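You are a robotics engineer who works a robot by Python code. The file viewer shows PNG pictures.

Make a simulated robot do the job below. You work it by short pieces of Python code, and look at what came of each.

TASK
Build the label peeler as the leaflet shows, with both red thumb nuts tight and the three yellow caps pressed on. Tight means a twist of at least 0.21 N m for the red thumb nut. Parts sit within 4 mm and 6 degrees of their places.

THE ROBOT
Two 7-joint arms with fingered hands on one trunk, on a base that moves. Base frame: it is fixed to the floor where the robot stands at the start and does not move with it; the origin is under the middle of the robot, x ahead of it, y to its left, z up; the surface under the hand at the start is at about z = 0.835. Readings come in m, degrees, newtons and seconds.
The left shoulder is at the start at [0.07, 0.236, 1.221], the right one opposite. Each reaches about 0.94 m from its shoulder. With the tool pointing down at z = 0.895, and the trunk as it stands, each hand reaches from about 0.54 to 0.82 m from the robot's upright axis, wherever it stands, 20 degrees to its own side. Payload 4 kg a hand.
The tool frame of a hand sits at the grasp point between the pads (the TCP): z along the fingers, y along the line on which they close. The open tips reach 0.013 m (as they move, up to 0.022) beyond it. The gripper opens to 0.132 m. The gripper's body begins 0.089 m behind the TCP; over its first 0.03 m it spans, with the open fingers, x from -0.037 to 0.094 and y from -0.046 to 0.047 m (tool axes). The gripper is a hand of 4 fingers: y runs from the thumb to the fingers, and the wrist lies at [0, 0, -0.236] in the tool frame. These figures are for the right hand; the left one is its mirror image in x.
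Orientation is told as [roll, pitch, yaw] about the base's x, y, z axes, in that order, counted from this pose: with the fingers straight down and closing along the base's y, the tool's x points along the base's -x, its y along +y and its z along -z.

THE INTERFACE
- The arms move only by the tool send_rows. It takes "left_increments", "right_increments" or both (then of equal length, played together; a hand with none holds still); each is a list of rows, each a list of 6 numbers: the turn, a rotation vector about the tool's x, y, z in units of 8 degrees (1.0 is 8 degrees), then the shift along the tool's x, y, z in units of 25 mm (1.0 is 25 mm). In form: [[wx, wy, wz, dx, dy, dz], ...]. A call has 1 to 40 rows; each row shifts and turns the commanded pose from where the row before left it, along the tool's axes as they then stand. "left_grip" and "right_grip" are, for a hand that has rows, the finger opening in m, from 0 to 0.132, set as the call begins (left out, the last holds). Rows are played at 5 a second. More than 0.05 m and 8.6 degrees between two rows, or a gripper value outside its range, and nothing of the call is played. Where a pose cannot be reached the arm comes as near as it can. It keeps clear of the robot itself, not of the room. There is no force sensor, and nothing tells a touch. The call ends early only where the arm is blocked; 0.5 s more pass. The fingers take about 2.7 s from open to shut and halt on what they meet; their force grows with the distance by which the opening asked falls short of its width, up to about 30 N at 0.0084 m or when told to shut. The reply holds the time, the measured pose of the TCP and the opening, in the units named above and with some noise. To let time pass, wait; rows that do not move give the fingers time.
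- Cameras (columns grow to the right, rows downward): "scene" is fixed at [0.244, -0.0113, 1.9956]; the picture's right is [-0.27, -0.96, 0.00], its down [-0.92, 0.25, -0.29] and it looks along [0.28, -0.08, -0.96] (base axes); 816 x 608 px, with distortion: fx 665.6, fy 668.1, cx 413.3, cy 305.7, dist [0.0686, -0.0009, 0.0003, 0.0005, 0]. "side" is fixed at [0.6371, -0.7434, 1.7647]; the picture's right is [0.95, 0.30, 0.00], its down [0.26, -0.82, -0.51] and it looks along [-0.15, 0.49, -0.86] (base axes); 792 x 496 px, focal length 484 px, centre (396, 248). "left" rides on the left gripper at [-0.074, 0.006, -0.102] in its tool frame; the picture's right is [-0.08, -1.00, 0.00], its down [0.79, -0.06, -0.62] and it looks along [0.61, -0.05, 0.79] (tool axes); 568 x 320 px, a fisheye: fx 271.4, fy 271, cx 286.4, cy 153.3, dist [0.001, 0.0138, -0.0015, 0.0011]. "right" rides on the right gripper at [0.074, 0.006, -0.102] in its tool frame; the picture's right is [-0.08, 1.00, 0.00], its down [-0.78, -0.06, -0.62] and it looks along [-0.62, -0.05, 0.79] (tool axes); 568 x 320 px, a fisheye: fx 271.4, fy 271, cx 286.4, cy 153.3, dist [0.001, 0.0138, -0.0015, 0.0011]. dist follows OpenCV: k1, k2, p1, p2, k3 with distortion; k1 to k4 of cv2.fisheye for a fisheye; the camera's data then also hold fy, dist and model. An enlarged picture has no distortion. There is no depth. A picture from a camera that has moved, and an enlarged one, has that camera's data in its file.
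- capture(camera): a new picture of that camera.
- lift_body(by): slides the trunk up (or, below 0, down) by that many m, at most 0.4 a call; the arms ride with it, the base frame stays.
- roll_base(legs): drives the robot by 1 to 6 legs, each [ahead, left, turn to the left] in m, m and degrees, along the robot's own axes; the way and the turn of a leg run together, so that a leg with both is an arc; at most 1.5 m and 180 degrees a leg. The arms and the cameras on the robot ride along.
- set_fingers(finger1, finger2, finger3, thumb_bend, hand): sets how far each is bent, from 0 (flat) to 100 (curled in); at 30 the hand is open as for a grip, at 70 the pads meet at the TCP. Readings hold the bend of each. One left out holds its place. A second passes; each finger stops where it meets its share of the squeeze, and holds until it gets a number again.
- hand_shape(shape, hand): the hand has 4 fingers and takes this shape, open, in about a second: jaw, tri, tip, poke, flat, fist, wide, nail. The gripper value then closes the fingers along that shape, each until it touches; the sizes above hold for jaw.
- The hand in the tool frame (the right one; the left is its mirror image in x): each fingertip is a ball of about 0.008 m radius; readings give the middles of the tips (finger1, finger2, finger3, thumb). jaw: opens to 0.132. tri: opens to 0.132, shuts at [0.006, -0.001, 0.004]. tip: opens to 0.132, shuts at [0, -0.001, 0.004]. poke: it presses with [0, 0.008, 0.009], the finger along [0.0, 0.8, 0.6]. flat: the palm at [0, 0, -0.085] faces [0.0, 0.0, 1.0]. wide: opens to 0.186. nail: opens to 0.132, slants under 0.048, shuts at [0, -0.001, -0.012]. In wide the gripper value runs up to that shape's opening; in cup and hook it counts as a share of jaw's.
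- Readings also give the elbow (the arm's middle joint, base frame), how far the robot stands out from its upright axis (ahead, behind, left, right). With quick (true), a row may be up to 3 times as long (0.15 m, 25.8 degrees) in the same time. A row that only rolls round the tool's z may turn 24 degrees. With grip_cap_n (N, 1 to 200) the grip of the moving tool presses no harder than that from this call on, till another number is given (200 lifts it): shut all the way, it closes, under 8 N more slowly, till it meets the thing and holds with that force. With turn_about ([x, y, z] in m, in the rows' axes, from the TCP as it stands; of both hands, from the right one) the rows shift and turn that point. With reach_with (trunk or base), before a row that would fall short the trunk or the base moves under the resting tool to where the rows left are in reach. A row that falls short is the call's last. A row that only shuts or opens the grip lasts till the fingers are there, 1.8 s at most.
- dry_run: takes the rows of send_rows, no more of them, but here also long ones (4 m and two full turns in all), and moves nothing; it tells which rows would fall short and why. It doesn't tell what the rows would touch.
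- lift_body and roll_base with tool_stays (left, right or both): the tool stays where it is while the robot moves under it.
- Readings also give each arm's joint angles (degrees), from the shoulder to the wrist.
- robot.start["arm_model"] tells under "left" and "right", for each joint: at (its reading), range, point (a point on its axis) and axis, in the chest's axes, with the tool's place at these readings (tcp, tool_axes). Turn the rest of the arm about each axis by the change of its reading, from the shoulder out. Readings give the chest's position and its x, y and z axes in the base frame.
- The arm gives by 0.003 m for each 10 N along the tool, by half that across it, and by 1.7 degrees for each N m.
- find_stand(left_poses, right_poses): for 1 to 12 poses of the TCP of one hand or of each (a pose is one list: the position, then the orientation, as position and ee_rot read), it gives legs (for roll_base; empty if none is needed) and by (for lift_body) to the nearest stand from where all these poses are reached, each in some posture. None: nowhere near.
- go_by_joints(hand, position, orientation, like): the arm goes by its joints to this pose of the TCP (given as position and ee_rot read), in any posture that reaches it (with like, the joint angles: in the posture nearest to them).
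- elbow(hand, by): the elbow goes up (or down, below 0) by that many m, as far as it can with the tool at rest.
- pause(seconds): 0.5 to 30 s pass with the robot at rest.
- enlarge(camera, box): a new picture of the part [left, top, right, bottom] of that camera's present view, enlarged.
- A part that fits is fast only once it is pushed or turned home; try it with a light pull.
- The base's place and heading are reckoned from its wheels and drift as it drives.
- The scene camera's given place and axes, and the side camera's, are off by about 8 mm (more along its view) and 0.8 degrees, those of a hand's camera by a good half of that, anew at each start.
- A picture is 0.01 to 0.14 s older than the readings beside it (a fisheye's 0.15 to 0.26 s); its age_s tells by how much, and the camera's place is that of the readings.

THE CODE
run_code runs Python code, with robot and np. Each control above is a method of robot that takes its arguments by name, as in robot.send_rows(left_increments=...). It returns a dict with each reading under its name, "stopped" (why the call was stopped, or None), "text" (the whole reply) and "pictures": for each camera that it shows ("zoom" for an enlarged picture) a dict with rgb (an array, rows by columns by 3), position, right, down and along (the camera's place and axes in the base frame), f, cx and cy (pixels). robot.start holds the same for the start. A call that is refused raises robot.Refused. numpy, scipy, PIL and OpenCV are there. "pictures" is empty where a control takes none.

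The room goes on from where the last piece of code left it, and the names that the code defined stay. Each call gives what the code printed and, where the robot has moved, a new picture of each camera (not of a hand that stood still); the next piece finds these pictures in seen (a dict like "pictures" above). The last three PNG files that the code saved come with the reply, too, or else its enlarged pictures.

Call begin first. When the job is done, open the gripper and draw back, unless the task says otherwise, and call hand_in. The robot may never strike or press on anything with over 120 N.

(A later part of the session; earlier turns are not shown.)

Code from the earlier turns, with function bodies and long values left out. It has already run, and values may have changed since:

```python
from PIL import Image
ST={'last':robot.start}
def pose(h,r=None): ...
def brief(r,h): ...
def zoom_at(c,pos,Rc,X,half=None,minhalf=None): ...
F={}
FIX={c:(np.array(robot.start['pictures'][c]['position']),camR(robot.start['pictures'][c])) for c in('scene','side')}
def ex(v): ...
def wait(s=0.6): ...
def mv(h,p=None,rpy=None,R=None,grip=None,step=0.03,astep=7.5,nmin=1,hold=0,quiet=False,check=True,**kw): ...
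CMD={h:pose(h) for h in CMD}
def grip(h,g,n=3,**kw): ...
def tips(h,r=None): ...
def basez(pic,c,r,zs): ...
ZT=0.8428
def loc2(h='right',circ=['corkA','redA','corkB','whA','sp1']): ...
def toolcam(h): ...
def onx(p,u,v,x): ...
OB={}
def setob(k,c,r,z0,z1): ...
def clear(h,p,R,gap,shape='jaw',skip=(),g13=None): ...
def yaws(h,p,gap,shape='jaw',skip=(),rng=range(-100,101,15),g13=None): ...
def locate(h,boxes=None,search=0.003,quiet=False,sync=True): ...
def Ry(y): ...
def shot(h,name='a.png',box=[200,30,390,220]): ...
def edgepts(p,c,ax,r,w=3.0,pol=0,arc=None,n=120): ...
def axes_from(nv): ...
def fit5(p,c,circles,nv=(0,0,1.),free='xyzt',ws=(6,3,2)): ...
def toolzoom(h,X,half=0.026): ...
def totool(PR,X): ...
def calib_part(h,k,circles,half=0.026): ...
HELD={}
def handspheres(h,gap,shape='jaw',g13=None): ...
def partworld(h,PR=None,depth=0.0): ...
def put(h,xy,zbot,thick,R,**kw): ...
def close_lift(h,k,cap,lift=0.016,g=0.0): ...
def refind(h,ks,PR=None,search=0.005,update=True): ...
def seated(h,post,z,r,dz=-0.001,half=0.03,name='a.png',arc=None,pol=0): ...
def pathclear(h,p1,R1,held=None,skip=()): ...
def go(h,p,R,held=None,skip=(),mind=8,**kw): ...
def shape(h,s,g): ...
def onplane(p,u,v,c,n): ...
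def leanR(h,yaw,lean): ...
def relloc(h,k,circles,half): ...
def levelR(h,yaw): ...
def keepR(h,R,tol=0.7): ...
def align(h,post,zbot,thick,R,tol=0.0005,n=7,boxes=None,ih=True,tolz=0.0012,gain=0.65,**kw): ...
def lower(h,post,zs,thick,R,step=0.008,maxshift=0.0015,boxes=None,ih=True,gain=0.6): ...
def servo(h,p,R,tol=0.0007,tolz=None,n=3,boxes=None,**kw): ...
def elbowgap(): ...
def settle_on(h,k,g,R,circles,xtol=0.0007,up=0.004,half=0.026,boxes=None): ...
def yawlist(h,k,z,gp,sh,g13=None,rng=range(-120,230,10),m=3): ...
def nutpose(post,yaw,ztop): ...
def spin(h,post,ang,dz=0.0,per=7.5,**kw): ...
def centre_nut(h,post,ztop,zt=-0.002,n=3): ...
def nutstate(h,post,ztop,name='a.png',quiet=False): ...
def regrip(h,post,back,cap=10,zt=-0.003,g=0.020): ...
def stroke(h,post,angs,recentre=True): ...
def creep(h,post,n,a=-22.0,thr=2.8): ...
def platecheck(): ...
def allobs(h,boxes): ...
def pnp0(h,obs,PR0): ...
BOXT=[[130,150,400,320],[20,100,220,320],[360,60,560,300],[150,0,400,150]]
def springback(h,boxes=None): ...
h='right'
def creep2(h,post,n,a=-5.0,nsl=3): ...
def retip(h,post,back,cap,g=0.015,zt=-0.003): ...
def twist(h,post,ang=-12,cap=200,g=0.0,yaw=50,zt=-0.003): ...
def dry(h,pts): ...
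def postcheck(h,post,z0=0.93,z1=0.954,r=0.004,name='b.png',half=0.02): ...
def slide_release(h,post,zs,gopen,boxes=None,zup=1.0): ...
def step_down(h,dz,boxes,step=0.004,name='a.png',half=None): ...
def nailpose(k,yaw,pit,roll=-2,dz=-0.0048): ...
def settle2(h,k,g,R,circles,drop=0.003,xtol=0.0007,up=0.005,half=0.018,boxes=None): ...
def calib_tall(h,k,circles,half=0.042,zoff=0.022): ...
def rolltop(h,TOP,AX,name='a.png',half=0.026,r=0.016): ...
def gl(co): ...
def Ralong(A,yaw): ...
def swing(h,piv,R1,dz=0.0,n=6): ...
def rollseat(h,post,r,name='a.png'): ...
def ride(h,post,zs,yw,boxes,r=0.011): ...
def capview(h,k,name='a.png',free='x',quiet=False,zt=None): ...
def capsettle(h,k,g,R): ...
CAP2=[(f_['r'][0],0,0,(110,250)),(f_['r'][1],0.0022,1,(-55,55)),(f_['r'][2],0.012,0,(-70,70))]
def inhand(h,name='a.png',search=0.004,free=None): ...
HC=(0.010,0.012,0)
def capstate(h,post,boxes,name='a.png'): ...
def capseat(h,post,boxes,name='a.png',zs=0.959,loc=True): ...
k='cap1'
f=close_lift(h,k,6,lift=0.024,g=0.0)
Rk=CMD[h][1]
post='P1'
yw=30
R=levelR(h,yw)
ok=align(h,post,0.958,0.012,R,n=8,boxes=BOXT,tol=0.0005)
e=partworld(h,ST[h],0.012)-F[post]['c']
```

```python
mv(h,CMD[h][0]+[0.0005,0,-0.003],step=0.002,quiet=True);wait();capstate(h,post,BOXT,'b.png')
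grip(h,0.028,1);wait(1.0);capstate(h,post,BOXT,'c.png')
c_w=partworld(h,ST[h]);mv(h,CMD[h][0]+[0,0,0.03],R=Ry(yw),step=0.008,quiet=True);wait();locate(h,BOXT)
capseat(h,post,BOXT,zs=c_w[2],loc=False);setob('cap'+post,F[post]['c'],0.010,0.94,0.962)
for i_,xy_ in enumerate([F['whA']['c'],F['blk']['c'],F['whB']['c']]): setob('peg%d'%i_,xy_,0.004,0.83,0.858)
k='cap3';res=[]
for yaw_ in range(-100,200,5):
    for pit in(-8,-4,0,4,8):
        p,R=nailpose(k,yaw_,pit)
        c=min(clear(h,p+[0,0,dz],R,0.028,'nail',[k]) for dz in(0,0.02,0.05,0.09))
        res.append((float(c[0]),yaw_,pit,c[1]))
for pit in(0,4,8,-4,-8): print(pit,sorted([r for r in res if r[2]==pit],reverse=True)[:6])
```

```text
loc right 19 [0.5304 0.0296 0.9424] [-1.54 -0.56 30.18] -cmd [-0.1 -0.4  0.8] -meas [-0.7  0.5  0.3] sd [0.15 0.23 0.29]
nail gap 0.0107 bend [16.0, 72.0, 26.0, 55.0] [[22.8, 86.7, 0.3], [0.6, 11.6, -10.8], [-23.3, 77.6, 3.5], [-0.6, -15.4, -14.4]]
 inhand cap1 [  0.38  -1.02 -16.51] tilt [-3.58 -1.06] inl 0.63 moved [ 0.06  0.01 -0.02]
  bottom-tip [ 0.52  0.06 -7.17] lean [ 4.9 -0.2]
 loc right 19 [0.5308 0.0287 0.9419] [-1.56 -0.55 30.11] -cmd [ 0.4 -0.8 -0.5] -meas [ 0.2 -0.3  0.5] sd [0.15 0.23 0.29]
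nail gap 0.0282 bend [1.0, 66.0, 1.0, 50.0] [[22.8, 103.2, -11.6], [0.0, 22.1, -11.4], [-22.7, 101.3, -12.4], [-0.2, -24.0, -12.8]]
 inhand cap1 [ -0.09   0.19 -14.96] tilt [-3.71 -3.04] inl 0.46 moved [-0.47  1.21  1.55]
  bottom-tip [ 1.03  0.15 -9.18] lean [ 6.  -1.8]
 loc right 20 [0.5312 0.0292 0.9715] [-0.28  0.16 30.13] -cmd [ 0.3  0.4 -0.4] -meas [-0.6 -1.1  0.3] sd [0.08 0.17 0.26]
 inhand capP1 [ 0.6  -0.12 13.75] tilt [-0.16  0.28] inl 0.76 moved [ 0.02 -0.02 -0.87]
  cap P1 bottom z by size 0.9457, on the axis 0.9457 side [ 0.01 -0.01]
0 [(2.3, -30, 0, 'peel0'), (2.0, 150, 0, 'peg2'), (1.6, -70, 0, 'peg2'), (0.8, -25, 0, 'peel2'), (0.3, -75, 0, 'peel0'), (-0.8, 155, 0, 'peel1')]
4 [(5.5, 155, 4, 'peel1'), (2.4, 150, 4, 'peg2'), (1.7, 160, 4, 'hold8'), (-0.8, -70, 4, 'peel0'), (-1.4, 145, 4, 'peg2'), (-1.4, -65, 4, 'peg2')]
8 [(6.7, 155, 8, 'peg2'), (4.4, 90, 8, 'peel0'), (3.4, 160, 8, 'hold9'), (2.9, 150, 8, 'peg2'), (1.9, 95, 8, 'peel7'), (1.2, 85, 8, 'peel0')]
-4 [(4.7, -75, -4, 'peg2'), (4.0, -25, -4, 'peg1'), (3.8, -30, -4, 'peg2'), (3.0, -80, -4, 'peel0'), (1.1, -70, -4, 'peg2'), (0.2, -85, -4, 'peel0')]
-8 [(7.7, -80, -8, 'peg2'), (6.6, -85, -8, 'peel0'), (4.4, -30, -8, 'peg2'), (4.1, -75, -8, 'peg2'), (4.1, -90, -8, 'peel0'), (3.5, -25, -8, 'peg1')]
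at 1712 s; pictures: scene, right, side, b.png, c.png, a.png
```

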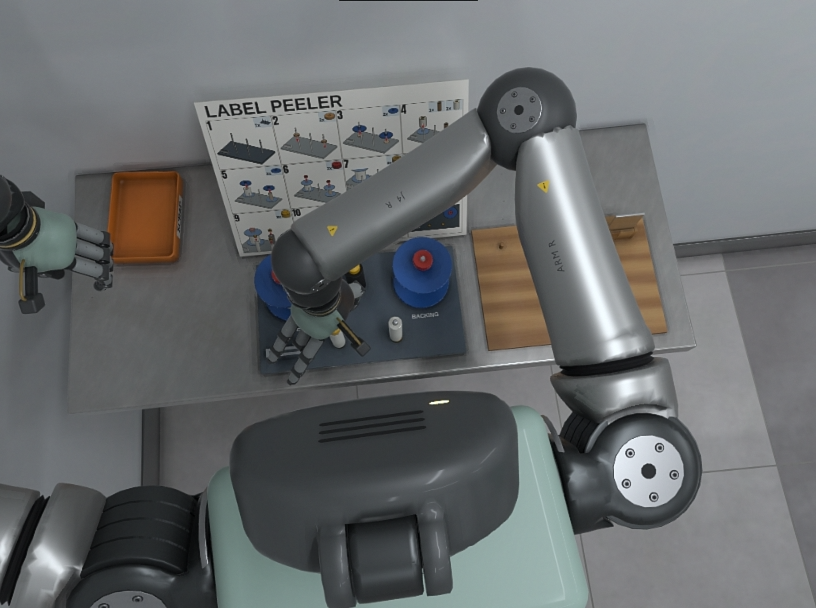

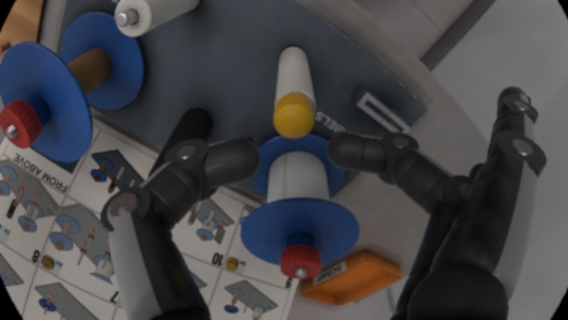

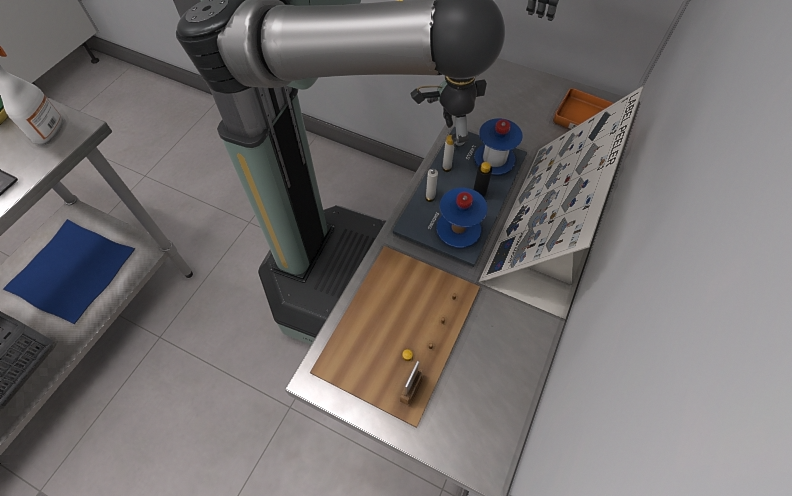

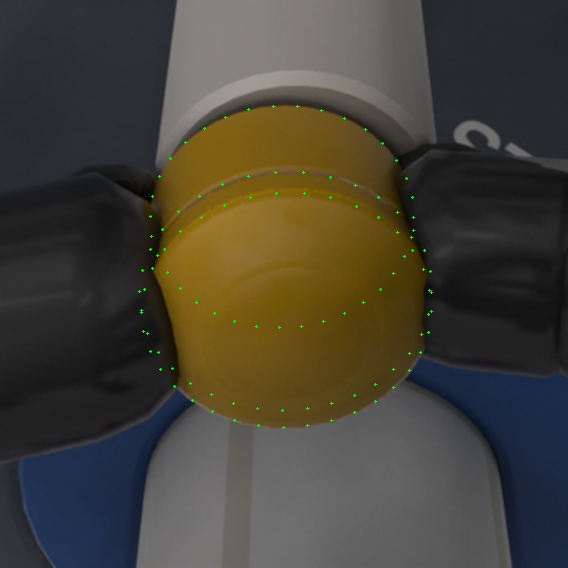

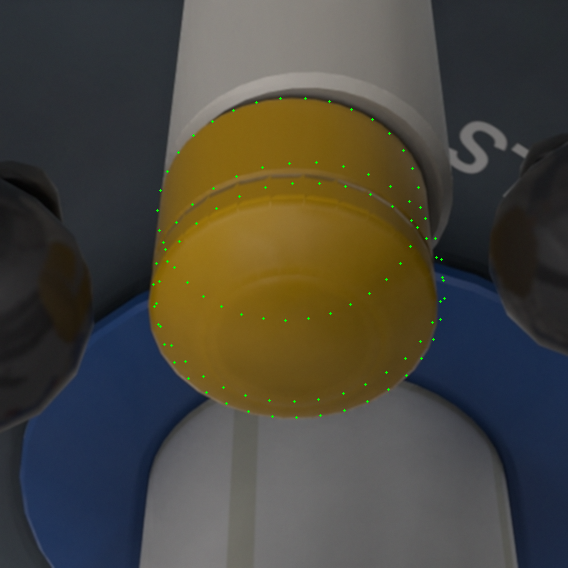

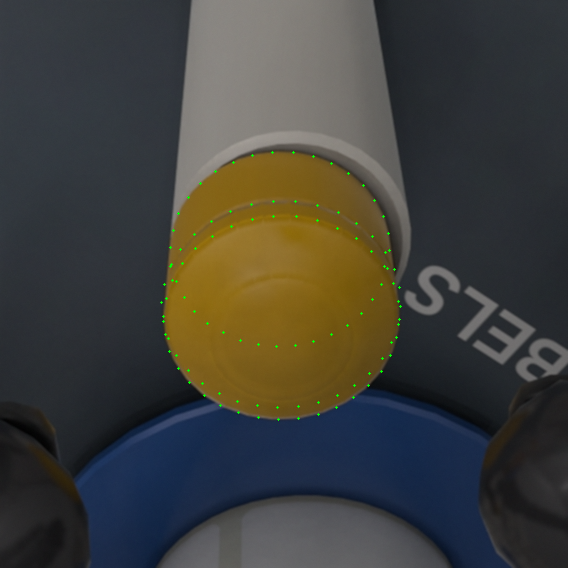

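```python
def jawpose(k,yaw,pit=0,roll=-3.5):
    R=Ry(yaw)@ex([0,np.radians(pit),0])@ex([np.radians(roll),0,0]);pin=np.array([0,0.0005,0.004])
    return np.array([*F[k]['c'][:2],ZT+0.0078])-R@pin,R
res=[]
for yaw_ in range(-60,150,5):
    for pit in(-4,0,4):
        p,R=jawpose(k,yaw_,pit)
        c=min(min(clear(h,p+[0,0,dz],R,0.030,'jaw',[k],g_) for g_ in(None,0.008)) for dz in(0,0.02,0.05,0.09))
        res.append((float(c[0]),yaw_,pit,c[1]))
for pit in(0,4,-4): print(pit,sorted([r for r in res if r[2]==pit],reverse=True)[:8])
```

```text
0 [(7.8, -40, 0, 'peg2'), (6.9, -35, 0, 'peg2'), (6.9, -45, 0, 'hold0'), (5.0, -50, 0, 'hold0'), (4.7, 95, 0, 'peel10'), (4.5, -30, 0, 'peg2'), (4.4, 110, 0, 'peel8'), (3.9, 90, 0, 'peel0')]
4 [(10.3, 95, 4, 'peel8'), (9.2, 100, 4, 'peel8'), (8.5, 90, 4, 'peel0'), (7.2, 105, 4, 'peg2'), (6.1, 85, 4, 'peel0'), (4.7, 110, 4, 'peg2'), (4.2, 80, 4, 'peel0'), (3.8, -50, 4, 'peel0')]
-4 [(8.3, -40, -4, 'peg2'), (7.3, -35, -4, 'peg2'), (6.9, -45, -4, 'hold0'), (5.3, -30, -4, 'peg2'), (5.0, -50, -4, 'hold0'), (3.6, -25, -4, 'peg2'), (3.3, 0, -4, 'peel1'), (3.2, -55, -4, 'hold0')]
at 1712 s; pictures: none, as the robot has not moved
```

```python
go(h,CMD[h][0]+[0,0,0.05],CMD[h][1])
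shape(h,'jaw',0.030)
g,R=jawpose(k,-40)
go(h,np.array([0.55,-0.28,1.02]),Ry(0))
print(dry(h,[(g+[0,0,0.13],R),(g,R)]))
go(h,g+[0,0,0.13],R)
go(h,g+[0,0,0.06],R,step=0.012,skip=[k],mind=5)
go(h,g+[0,0,0.03],R,step=0.008,skip=[k],mind=5)
f_=capview(h,k);print(ST['last'][h+'_position'],g)
Image.fromarray(robot.enlarge(camera='side',box=[340,290,480,400])['pictures']['zoom']['rgb']).save('c.png')
```

```text
go right [0.5309, 0.0277, 1.0219] [-0.2, 0.2, 30.0] gap 0.0282 q [111, 2, -106, 116, -67, 12, 80] elb [0.5494, -0.238, 1.436] clear (np.float64(15.8), 'capP1')
go right [0.5525, -0.2788, 1.0218] [0.1, 0.1, 0.1] gap 0.0299 q [118, 54, -121, 131, -74, 7, 69] elb [0.4062, -0.5175, 1.4131] clear (np.float64(38.3), 'nutR')
every row is in reach
go right [0.5696, -0.4513, 0.9801] [3.4, 0.0, -40.0] gap 0.0299 q [116, 77, -125, 113, -75, 2, 70] elb [0.3009, -0.5717, 1.3528] clear (np.float64(47.3), 'peel0')
go right [0.568, -0.4527, 0.9164] [4.0, -0.1, -40.1] gap 0.0299 q [107, 76, -127, 110, -65, -2, 68] elb [0.3068, -0.5732, 1.3321] clear (np.float64(25.3), 'peel0')
go right [0.5725, -0.4497, 0.885] [3.5, 0.0, -40.0] gap 0.0299 q [101, 73, -126, 107, -61, -3, 68] elb [0.3264, -0.5659, 1.321] clear (np.float64(18.0), 'hold0')
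cap3 [ 0.33 -3.43 30.05] r [10.   10.17  9.95] inl 0.88 z 0.885
[0.5725, -0.4497, 0.885] [ 0.5707 -0.4516  0.8546]
at 1728 s; pictures: scene, right, side, a.png, c.png
```

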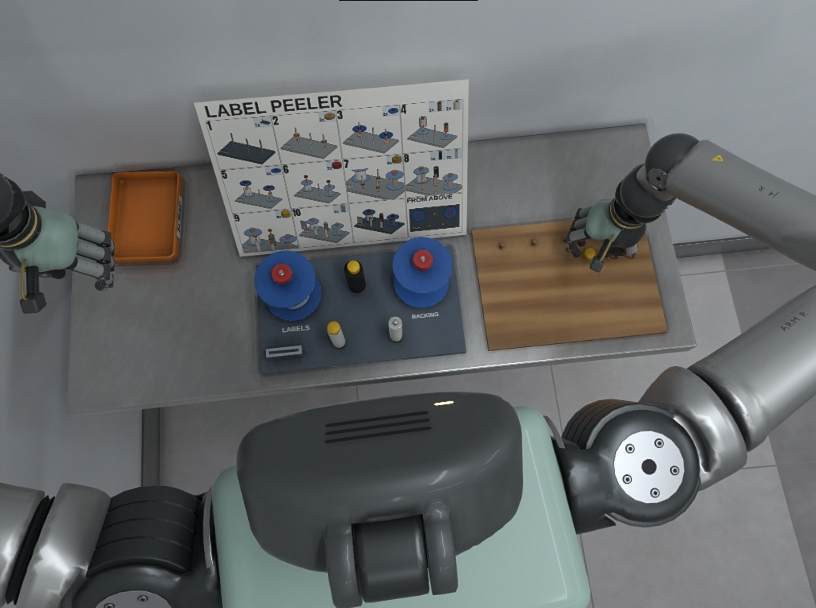

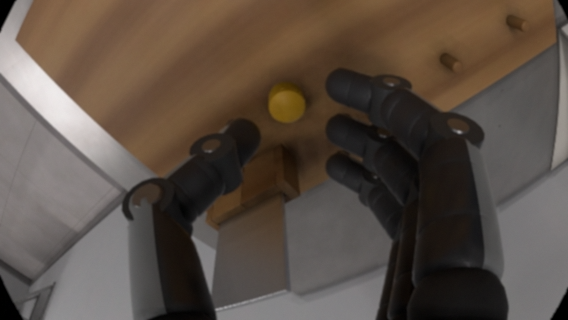

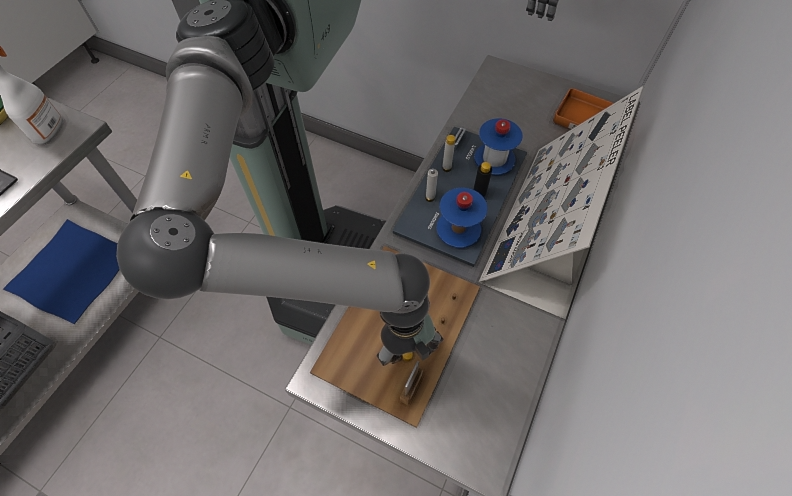

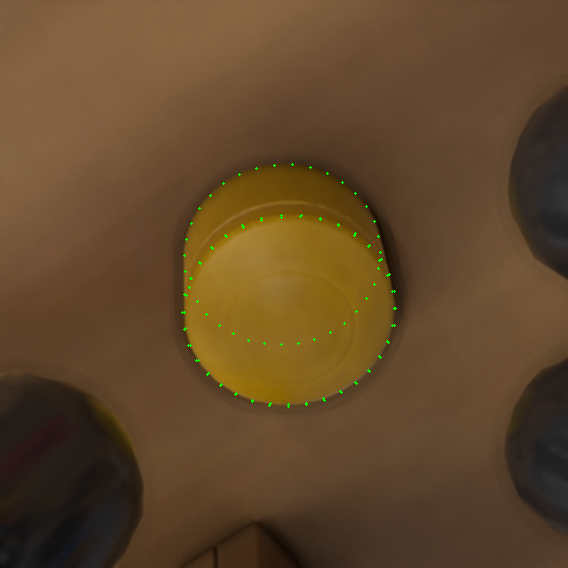

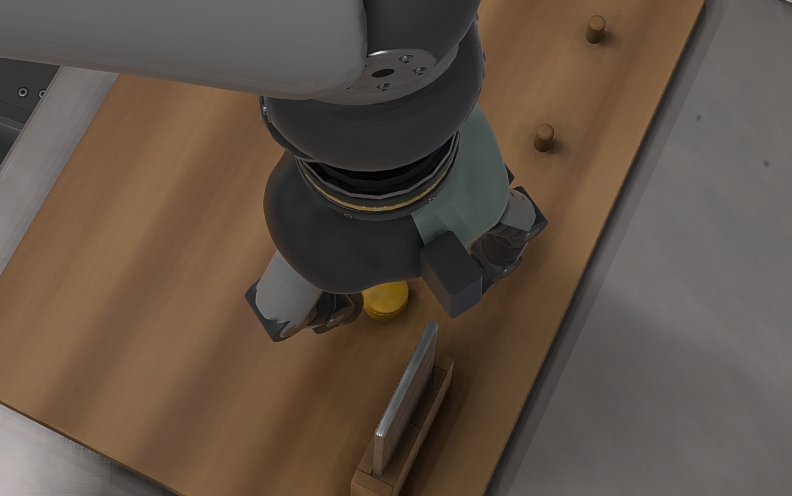

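```python
def caperr(f_,yd=0.0005):
    PR=pose(h);W=PR[1]@f_['c']-PR[1]@[0,yd,0.004];W[2]=0;return W
mv(h,CMD[h][0]+caperr(f_)+[0,0,-0.018],step=0.006,quiet=True);wait()
for i in range(3):
    f_=capview(h,k,free='xz');e=caperr(f_)
    if np.linalg.norm(e)<0.0008: break
    mv(h,CMD[h][0]+0.7*e,quiet=True);wait()
mv(h,CMD[h][0]+[0,0,g[2]+0.0005-ST['last'][h+'_position'][2]],step=0.004,quiet=True);wait()
for i in range(4):
    f_=capview(h,k,free='xz');e=caperr(f_)
    if abs((pose(h)[1].T@e)[0])<0.0006: break
    mv(h,CMD[h][0]+0.7*e,quiet=True);wait()
HELD[h]=dict(k=k,circles=CAP2,c=f_['c'],n=f_['n'],half=0.017,zoff=0.004,cap=True);inhand(h);tips(h)
```

```text
cap3 [ 0.55  1.19 11.2 ] r [10.   10.17  9.95] inl 0.84 z 0.8657
cap3 [ 0.21  0.25 11.3 ] r [10.   10.17  9.95] inl 0.82 z 0.8669
cap3 [-0.28 -0.11  3.67] r [10.   10.17  9.95] inl 0.78 z 0.8585
 inhand cap3 [-0.21 -0.04  3.54] tilt [ 0.21 -3.37] inl 0.78 moved [ 0.07  0.07 -0.13]
jaw gap 0.0311 bend [61.0, 61.0, 61.0, 60.0] [[23.4, 23.0, 4.8], [-0.4, 22.9, 5.4], [-22.5, 22.3, 4.7], [0.5, -24.9, 2.7]]
at 1732 s; pictures: scene, right, side, a.png
```

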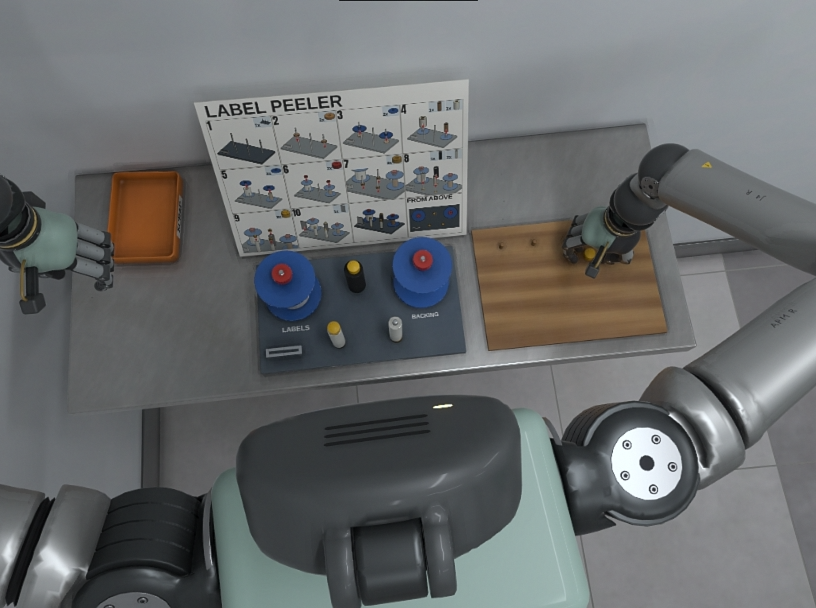

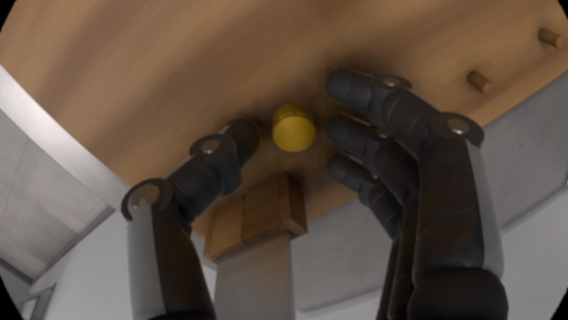

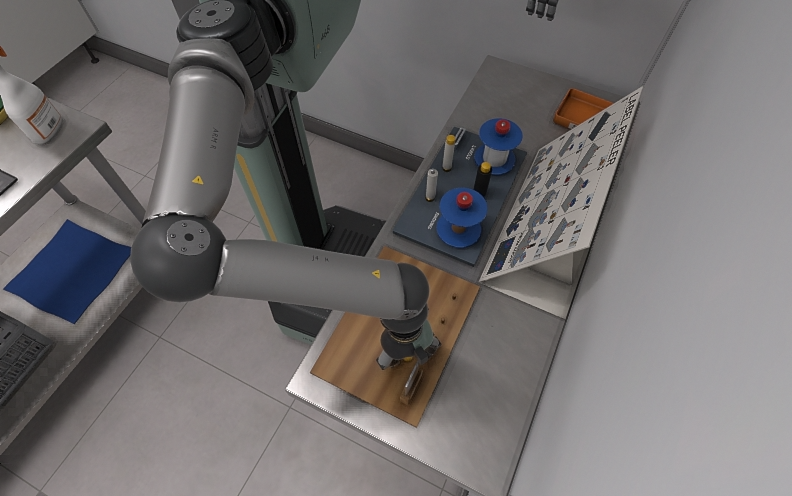

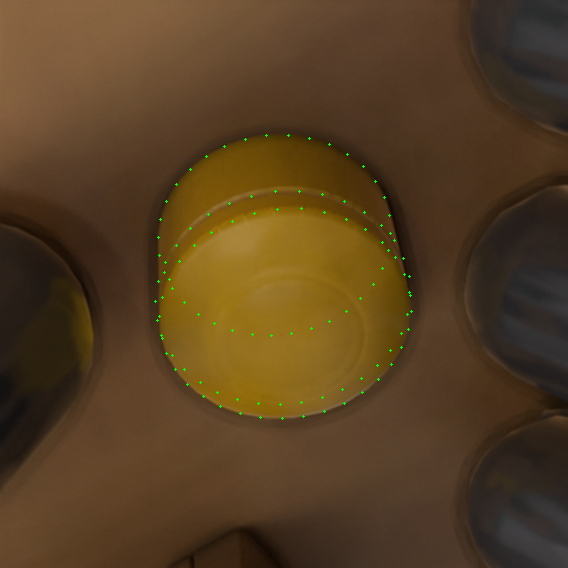

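```python
brief(ST['last'],h);print(CMD[h][0])
Image.fromarray(zoom_at('scene',*FIX['scene'],np.array([0.595,-0.435,0.86]),half=0.05)['rgb']).save('b.png')
Image.fromarray(zoom_at('side',*FIX['side'],np.array([0.595,-0.435,0.86]),half=0.05)['rgb']).save('c.png')
z0=HELD[h]['c'][2]
mv(h,CMD[h][0]+[0,0,0.003],quiet=True);wait();brief(ST['last'],h);inhand(h)
```

```text
right t 1732.3 p [0.5701, -0.4506, 0.8585] rpy [2.9, 0.0, -40.0] gap 0.0311 q [96.0, 71.6, -125.0, 104.9, -58.2, -4.4, 67.2] elb [0.3341, -0.5624, 1.311] 
[ 0.571  -0.4504  0.8552]
right t 1733.5 p [0.5714, -0.4502, 0.8592] rpy [3.3, -0.1, -40.1] gap 0.0296 q [96.1, 71.9, -124.8, 104.9, -58.2, -4.2, 66.9] elb [0.3299, -0.566, 1.3116] 
 inhand cap3 [ 0.35 -0.47  4.34] tilt [ 0.23 -3.48] inl 0.77 moved [ 0.56 -0.43  0.8 ]
at 1733 s; pictures: scene, side, b.png, c.png, a.png
```

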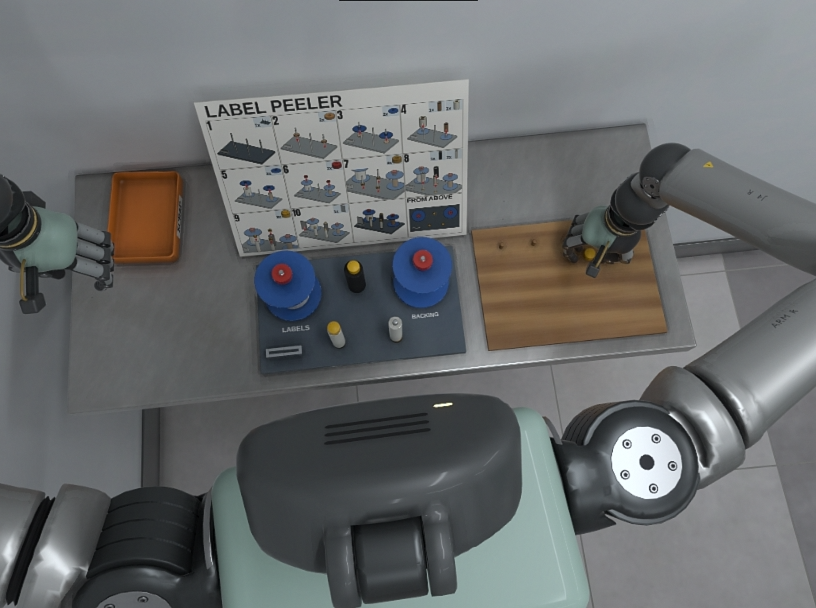

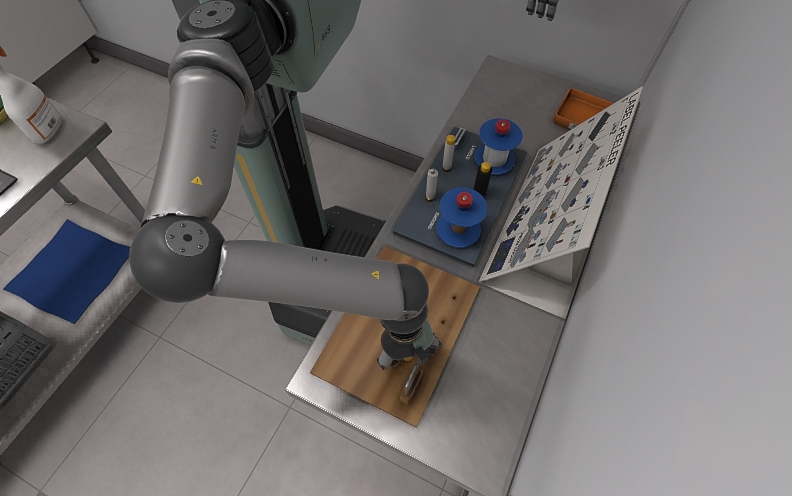

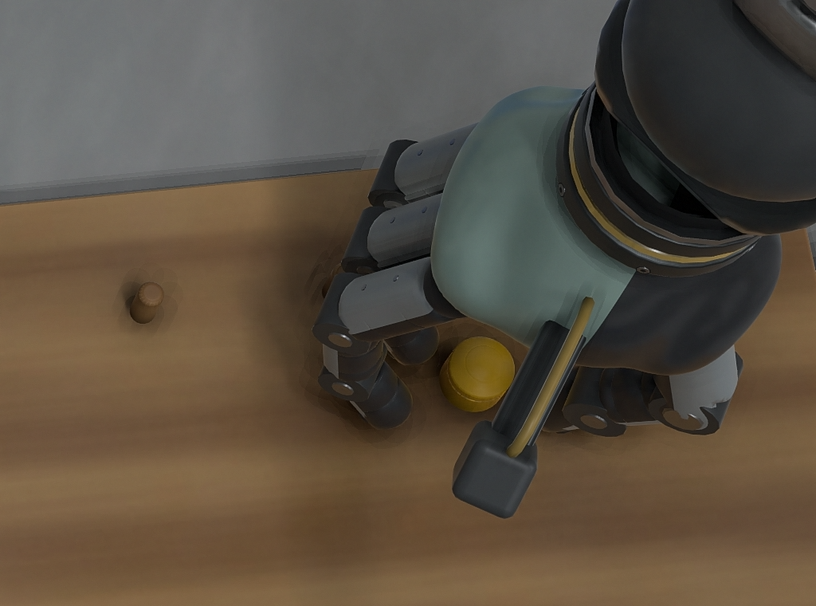

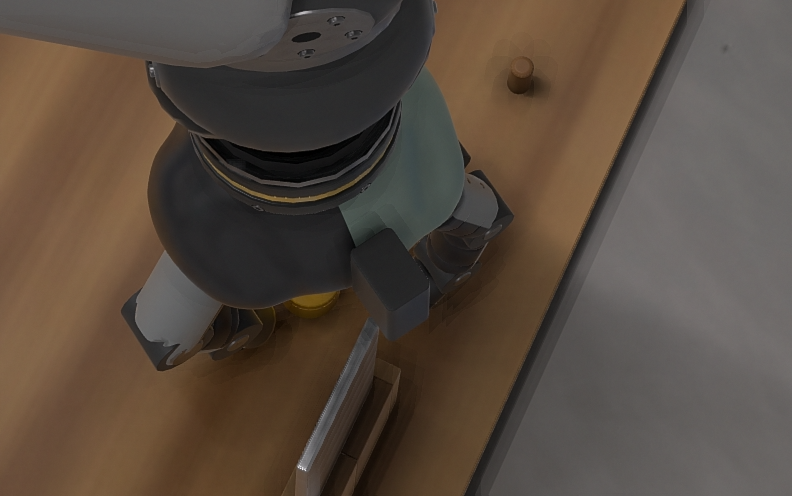

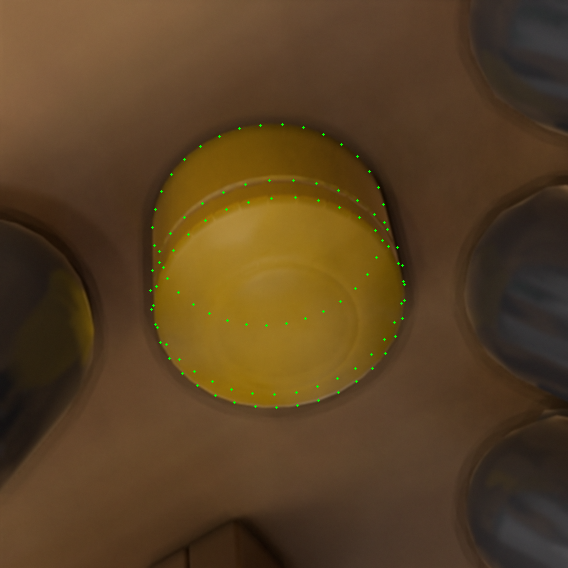

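```python
CMD[h]=pose(h);R=Ry(-40)@ex([np.radians(-0.5),0,0])
mv(h,np.array([*CMD[h][0][:2],ZT+0.0152]),R=R,quiet=True);wait()
for i in range(4):
    f_=capview(h,k,free='xz');e=caperr(f_)
    if abs((pose(h)[1].T@e)[0])<0.0006: break
    mv(h,CMD[h][0]+0.7*e,quiet=True);wait()
dzz=-(f_['c'][2]-0.0015)
mv(h,CMD[h][0]+[0,0,dzz],quiet=True);wait();f_=capview(h,k,free='xz')
HELD[h]=dict(k=k,circles=CAP2,c=f_['c'],n=f_['n'],half=0.017,zoff=0.004,cap=True)
f=close_lift(h,k,4,lift=0.005,g=0.008)
```

```text
cap3 [ 0.38 -0.44  2.2 ] r [10.   10.17  9.95] inl 0.82 z 0.8576
cap3 [ 0.32 -0.56  2.86] r [10.   10.17  9.95] inl 0.80 z 0.858
jaw gap 0.0186 bend [66.0, 64.0, 66.0, 65.0] [[23.5, 15.7, 5.2], [0.1, 16.9, 4.1], [-22.0, 14.7, 4.2], [-0.3, -16.6, 3.8]]
 inhand cap3 [0.32 0.43 1.83] tilt [ 0.28 -1.83] inl 0.70 moved [ 0.    1.   -1.02]
jaw gap 0.0177 bend [66.0, 64.0, 66.0, 65.0] [[23.5, 15.7, 5.2], [0.7, 17.7, 4.9], [-22.0, 14.7, 4.2], [-0.3, -16.6, 3.8]]
 inhand cap3 [0.39 0.95 1.93] tilt [ 0.61 -3.14] inl 0.76 moved [0.08 0.52 0.1 ]
at 1739 s; pictures: scene, right, side, b.png, a.png
```

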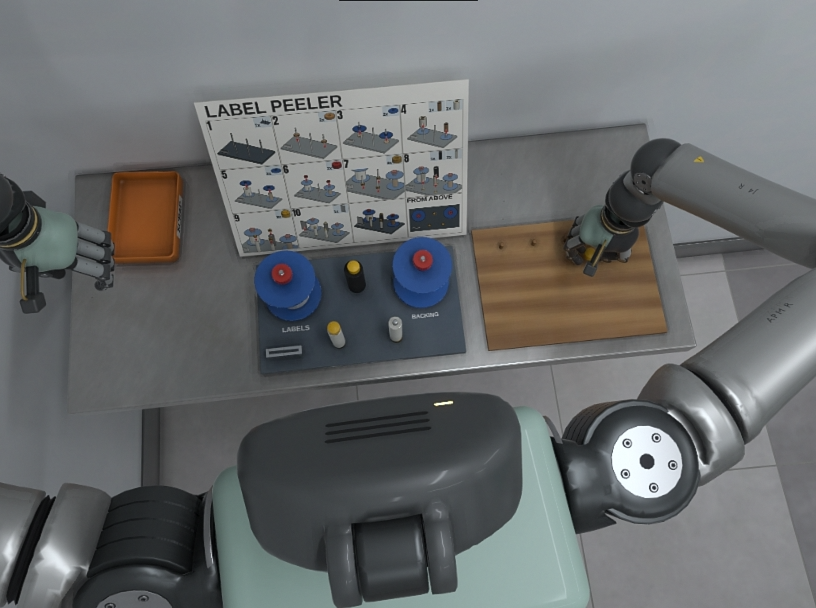

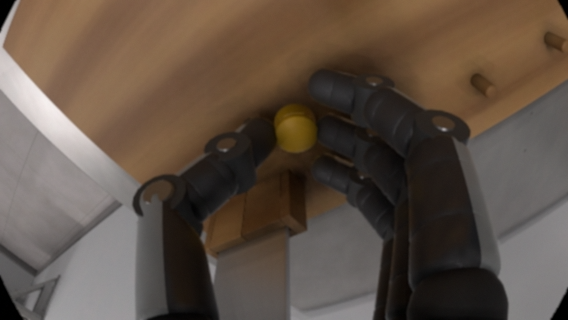

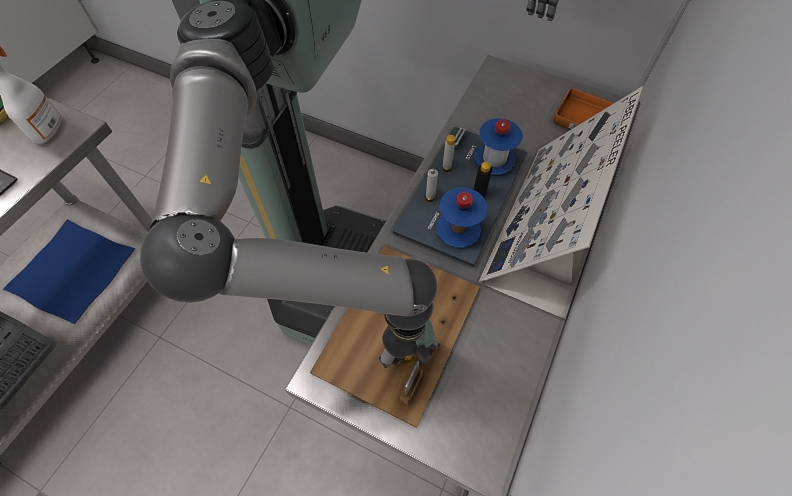

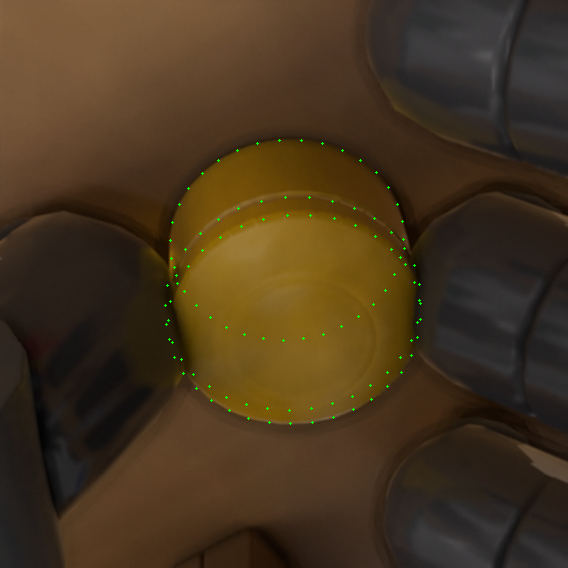

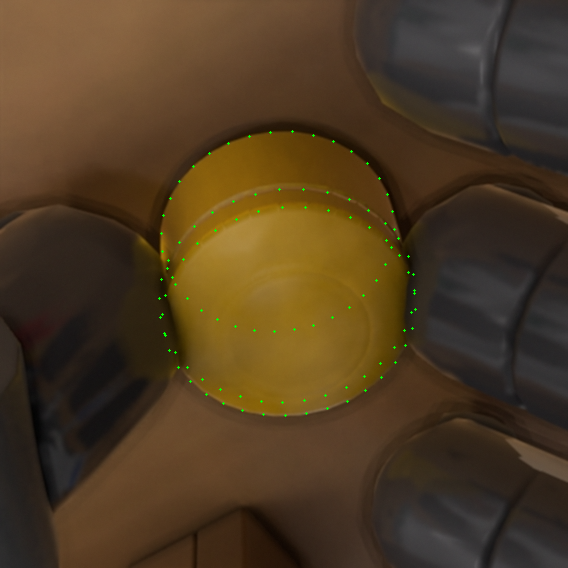

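```python
del OB[k];R=CMD[h][1]
go(h,CMD[h][0]+[-0.035,0.0,0.001],R,step=0.008,mind=4)
go(h,np.array([0.52,-0.385,CMD[h][0][2]]),R,step=0.01,mind=4);f=inhand(h,'b.png')
mv(h,put(h,partworld(h,pose(h))[:2],ZT+0.0002,0.012,R),step=0.003,quiet=True);wait()
grip(h,0.030,1);wait(1.0);inhand(h,'c.png');W=partworld(h,pose(h));print(W)
F[k]['c']=np.array([W[0],W[1],0.8549]);setob(k,W,0.010,0.83,0.858)
mv(h,CMD[h][0]+[0,0,0.04],step=0.008,quiet=True);wait();CMD[h]=pose(h)
g,R=nailpose(k,50,0)
go(h,np.array([W[0],W[1],0.90]),R,skip=[k])
shape(h,'nail',0.028)
go(h,g+[0,0,0.025],R,step=0.012,skip=[k])
capview(h,k)
```

```text
go right [0.5346, -0.4509, 0.8616] [0.6, 0.1, -39.8] gap 0.0177 q [96, 76, -125, 111, -62, -8, 68] elb [0.3114, -0.5715, 1.3104] clear (np.float64(13.1), 'peg2')
go right [0.52, -0.3854, 0.86] [0.6, 0.1, -39.8] gap 0.0177 q [93, 71, -123, 119, -62, -13, 80] elb [0.3357, -0.5634, 1.3048] clear (np.float64(28.1), 'hold0')
 inhand cap3 [0.4  0.87 1.91] tilt [ 0.64 -2.59] inl 0.76 moved [ 0.   -0.09 -0.02]
 inhand cap3 [0.21 1.25 2.44] tilt [0.84 0.84] inl 0.75 moved [-0.18  0.38  0.52]
[ 0.5215 -0.384   0.856 ]
go right [0.52, -0.3829, 0.8998] [1.9, 0.3, 49.5] gap 0.0309 q [99, 71, -123, 121, -68, -8, -7] elb [0.3368, -0.5625, 1.3225] clear (np.float64(62.6), 'peg2')
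go right [0.5219, -0.3845, 0.8633] [2.3, -0.1, 50.5] gap 0.03 q [93, 69, -124, 117, -62, -10, -10] elb [0.3461, -0.5619, 1.3152] clear (np.float64(42.9), 'peg2')
cap3 [0.88 0.23 8.51] r [10.   10.17  9.95] inl 0.76 z 0.8633
at 1759 s; pictures: scene, right, side, b.png, c.png, a.png
```

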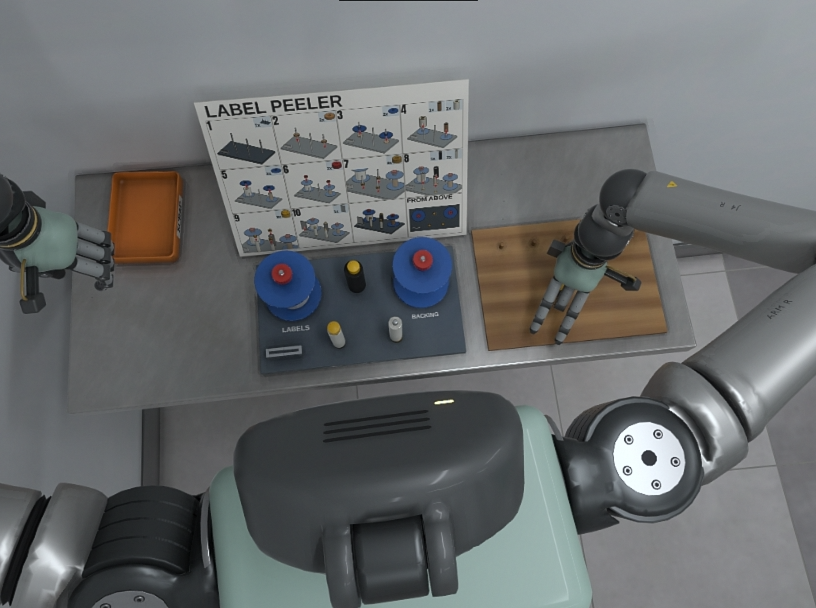

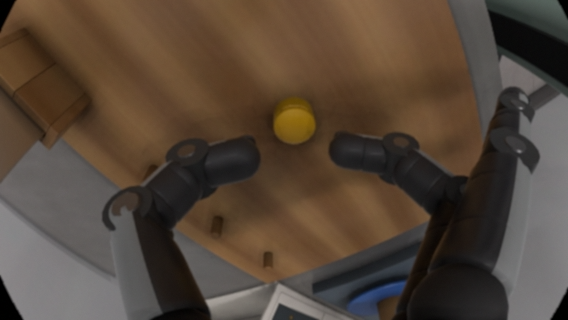

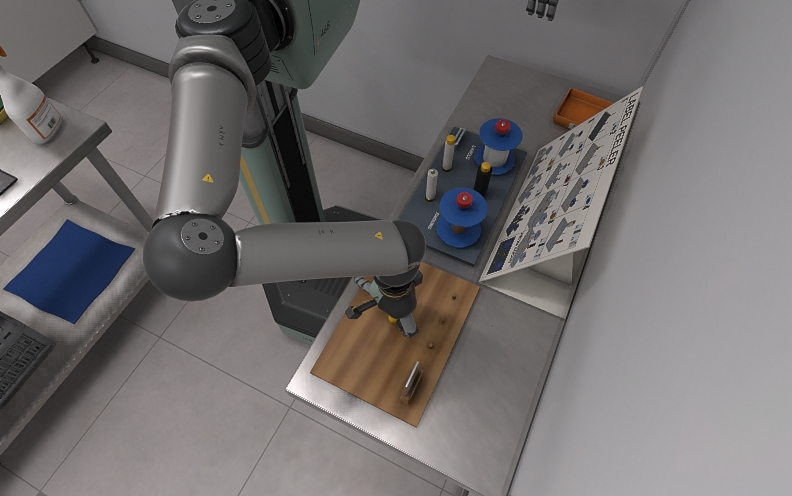

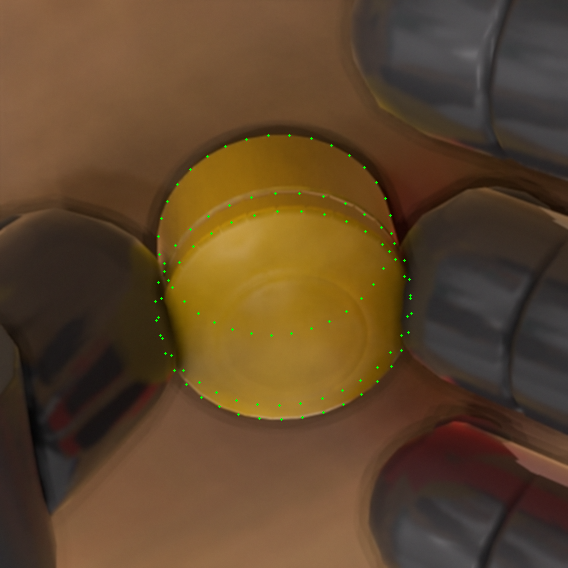

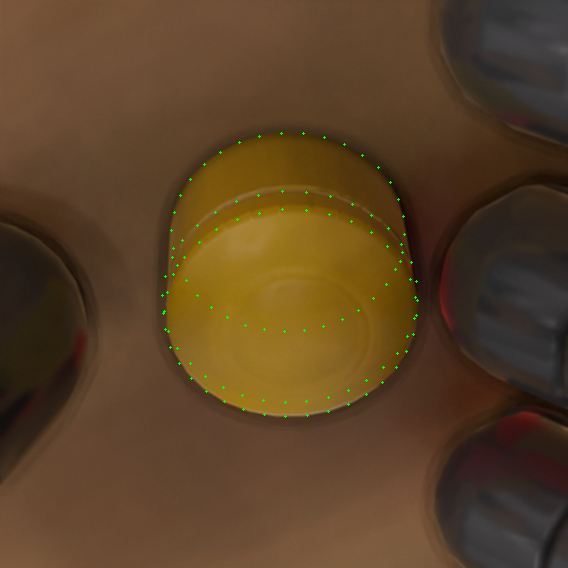

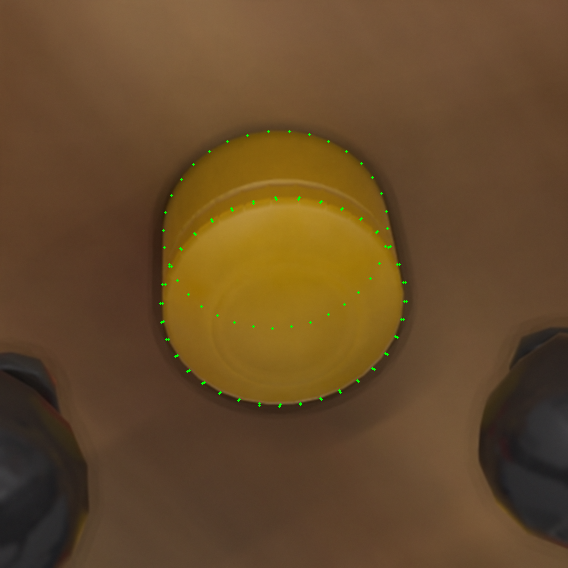

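```python
import inspect
print(h,k,g,HC,CAP2)
print(pose('right'))
```

```text
right cap3 [ 0.5212 -0.3837  0.838 ] (0.01, 0.012, 0) [(np.float64(0.010002357965304801), 0, 0, (110, 250)), (np.float64(0.010263778046519744), 0.0022, 1, (-55, 55)), (np.float64(0.00993366718308934), 0.012, 0, (-70, 70))]
(array([ 0.5219, -0.3845,  0.8633]), array([[-0.6361, -0.771 , -0.0299],
       [-0.7716,  0.6355,  0.0269],
       [-0.0017,  0.0401, -0.9992]]))
at 1759 s; pictures: none, as the robot has not moved
```

```python
capsettle(h,k,g,R);HELD[h]['circles']=CAP2;inhand(h)
```

```text
cap3 [  0.25  -0.28 -10.87] r [10.   10.17  9.95] inl 0.85 z 0.8454
cap3 [  0.27  -0.03 -15.58] r [10.   10.17  9.95] inl 0.79 z 0.8378
cap3 [  1.37   0.01 -17.02] r [ 9.77 10.1   9.75] inl 0.82 z 0.8378
nail gap 0.0265 bend [5.0, 70.0, 6.0, 50.0] [[23.1, 98.4, -9.9], [0.0, 19.4, -12.2], [-22.7, 97.8, -9.7], [0.2, -23.5, -13.9]]
 inhand cap3 [  0.23  -0.06 -15.45] tilt [ 0.3  -1.51] inl 0.86 moved [-1.15 -0.07  1.57]
at 1762 s; pictures: scene, right, side, a.png
```

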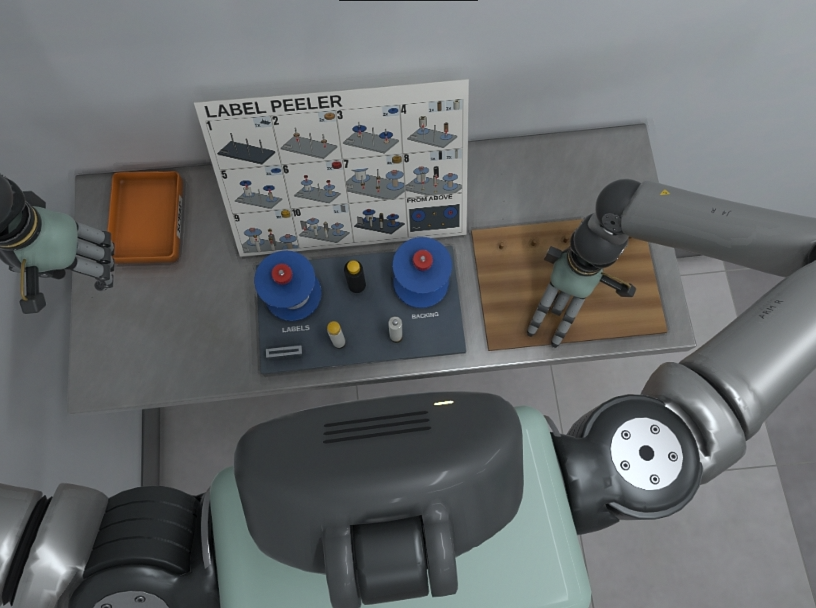

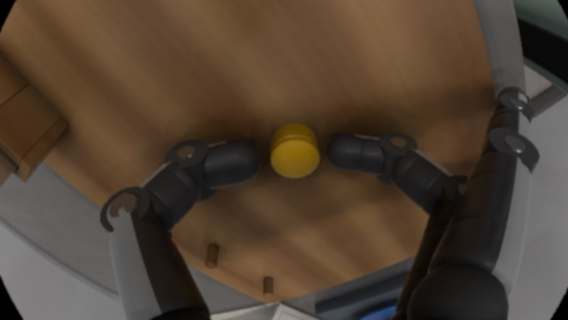

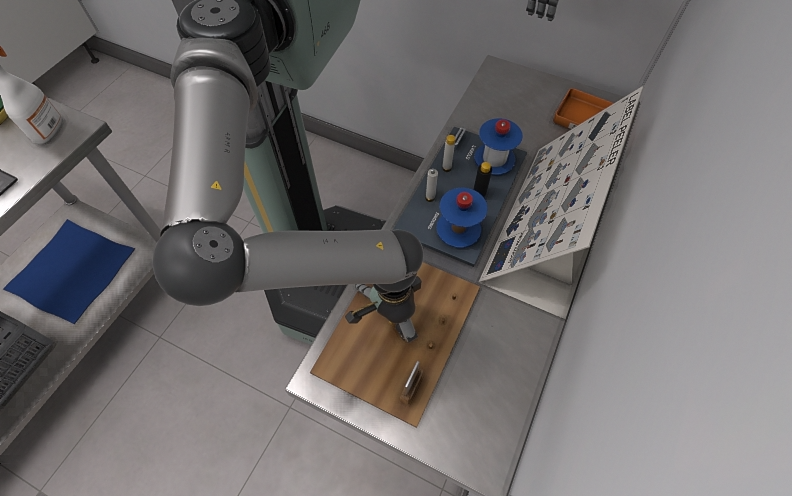

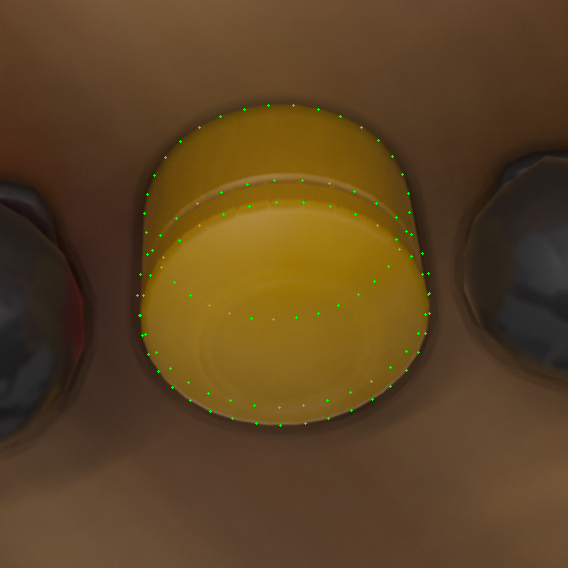

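```python
f=close_lift(h,k,6,lift=0.024,g=0.0)
```

```text
nail gap 0.016 bend [12.0, 72.0, 14.0, 53.0] [[23.3, 93.5, -4.8], [0.3, 13.8, -12.2], [-23.2, 91.4, -4.6], [-0.2, -19.5, -13.5]]
 inhand cap3 [  0.73  -1.85 -14.85] tilt [ 0.43 -2.83] inl 0.82 moved [ 0.5  -1.79  0.59]
nail gap 0.0154 bend [26.0, 72.0, 26.0, 53.0] [[23.1, 78.7, 4.1], [-0.2, 13.7, -11.3], [-23.0, 78.0, 4.0], [-0.2, -19.5, -13.5]]
 inhand cap3 [  0.82  -1.75 -14.51] tilt [ 0.63 -2.  ] inl 0.73 moved [0.09 0.1  0.34]
at 1766 s; pictures: scene, right, side, b.png, a.png
```

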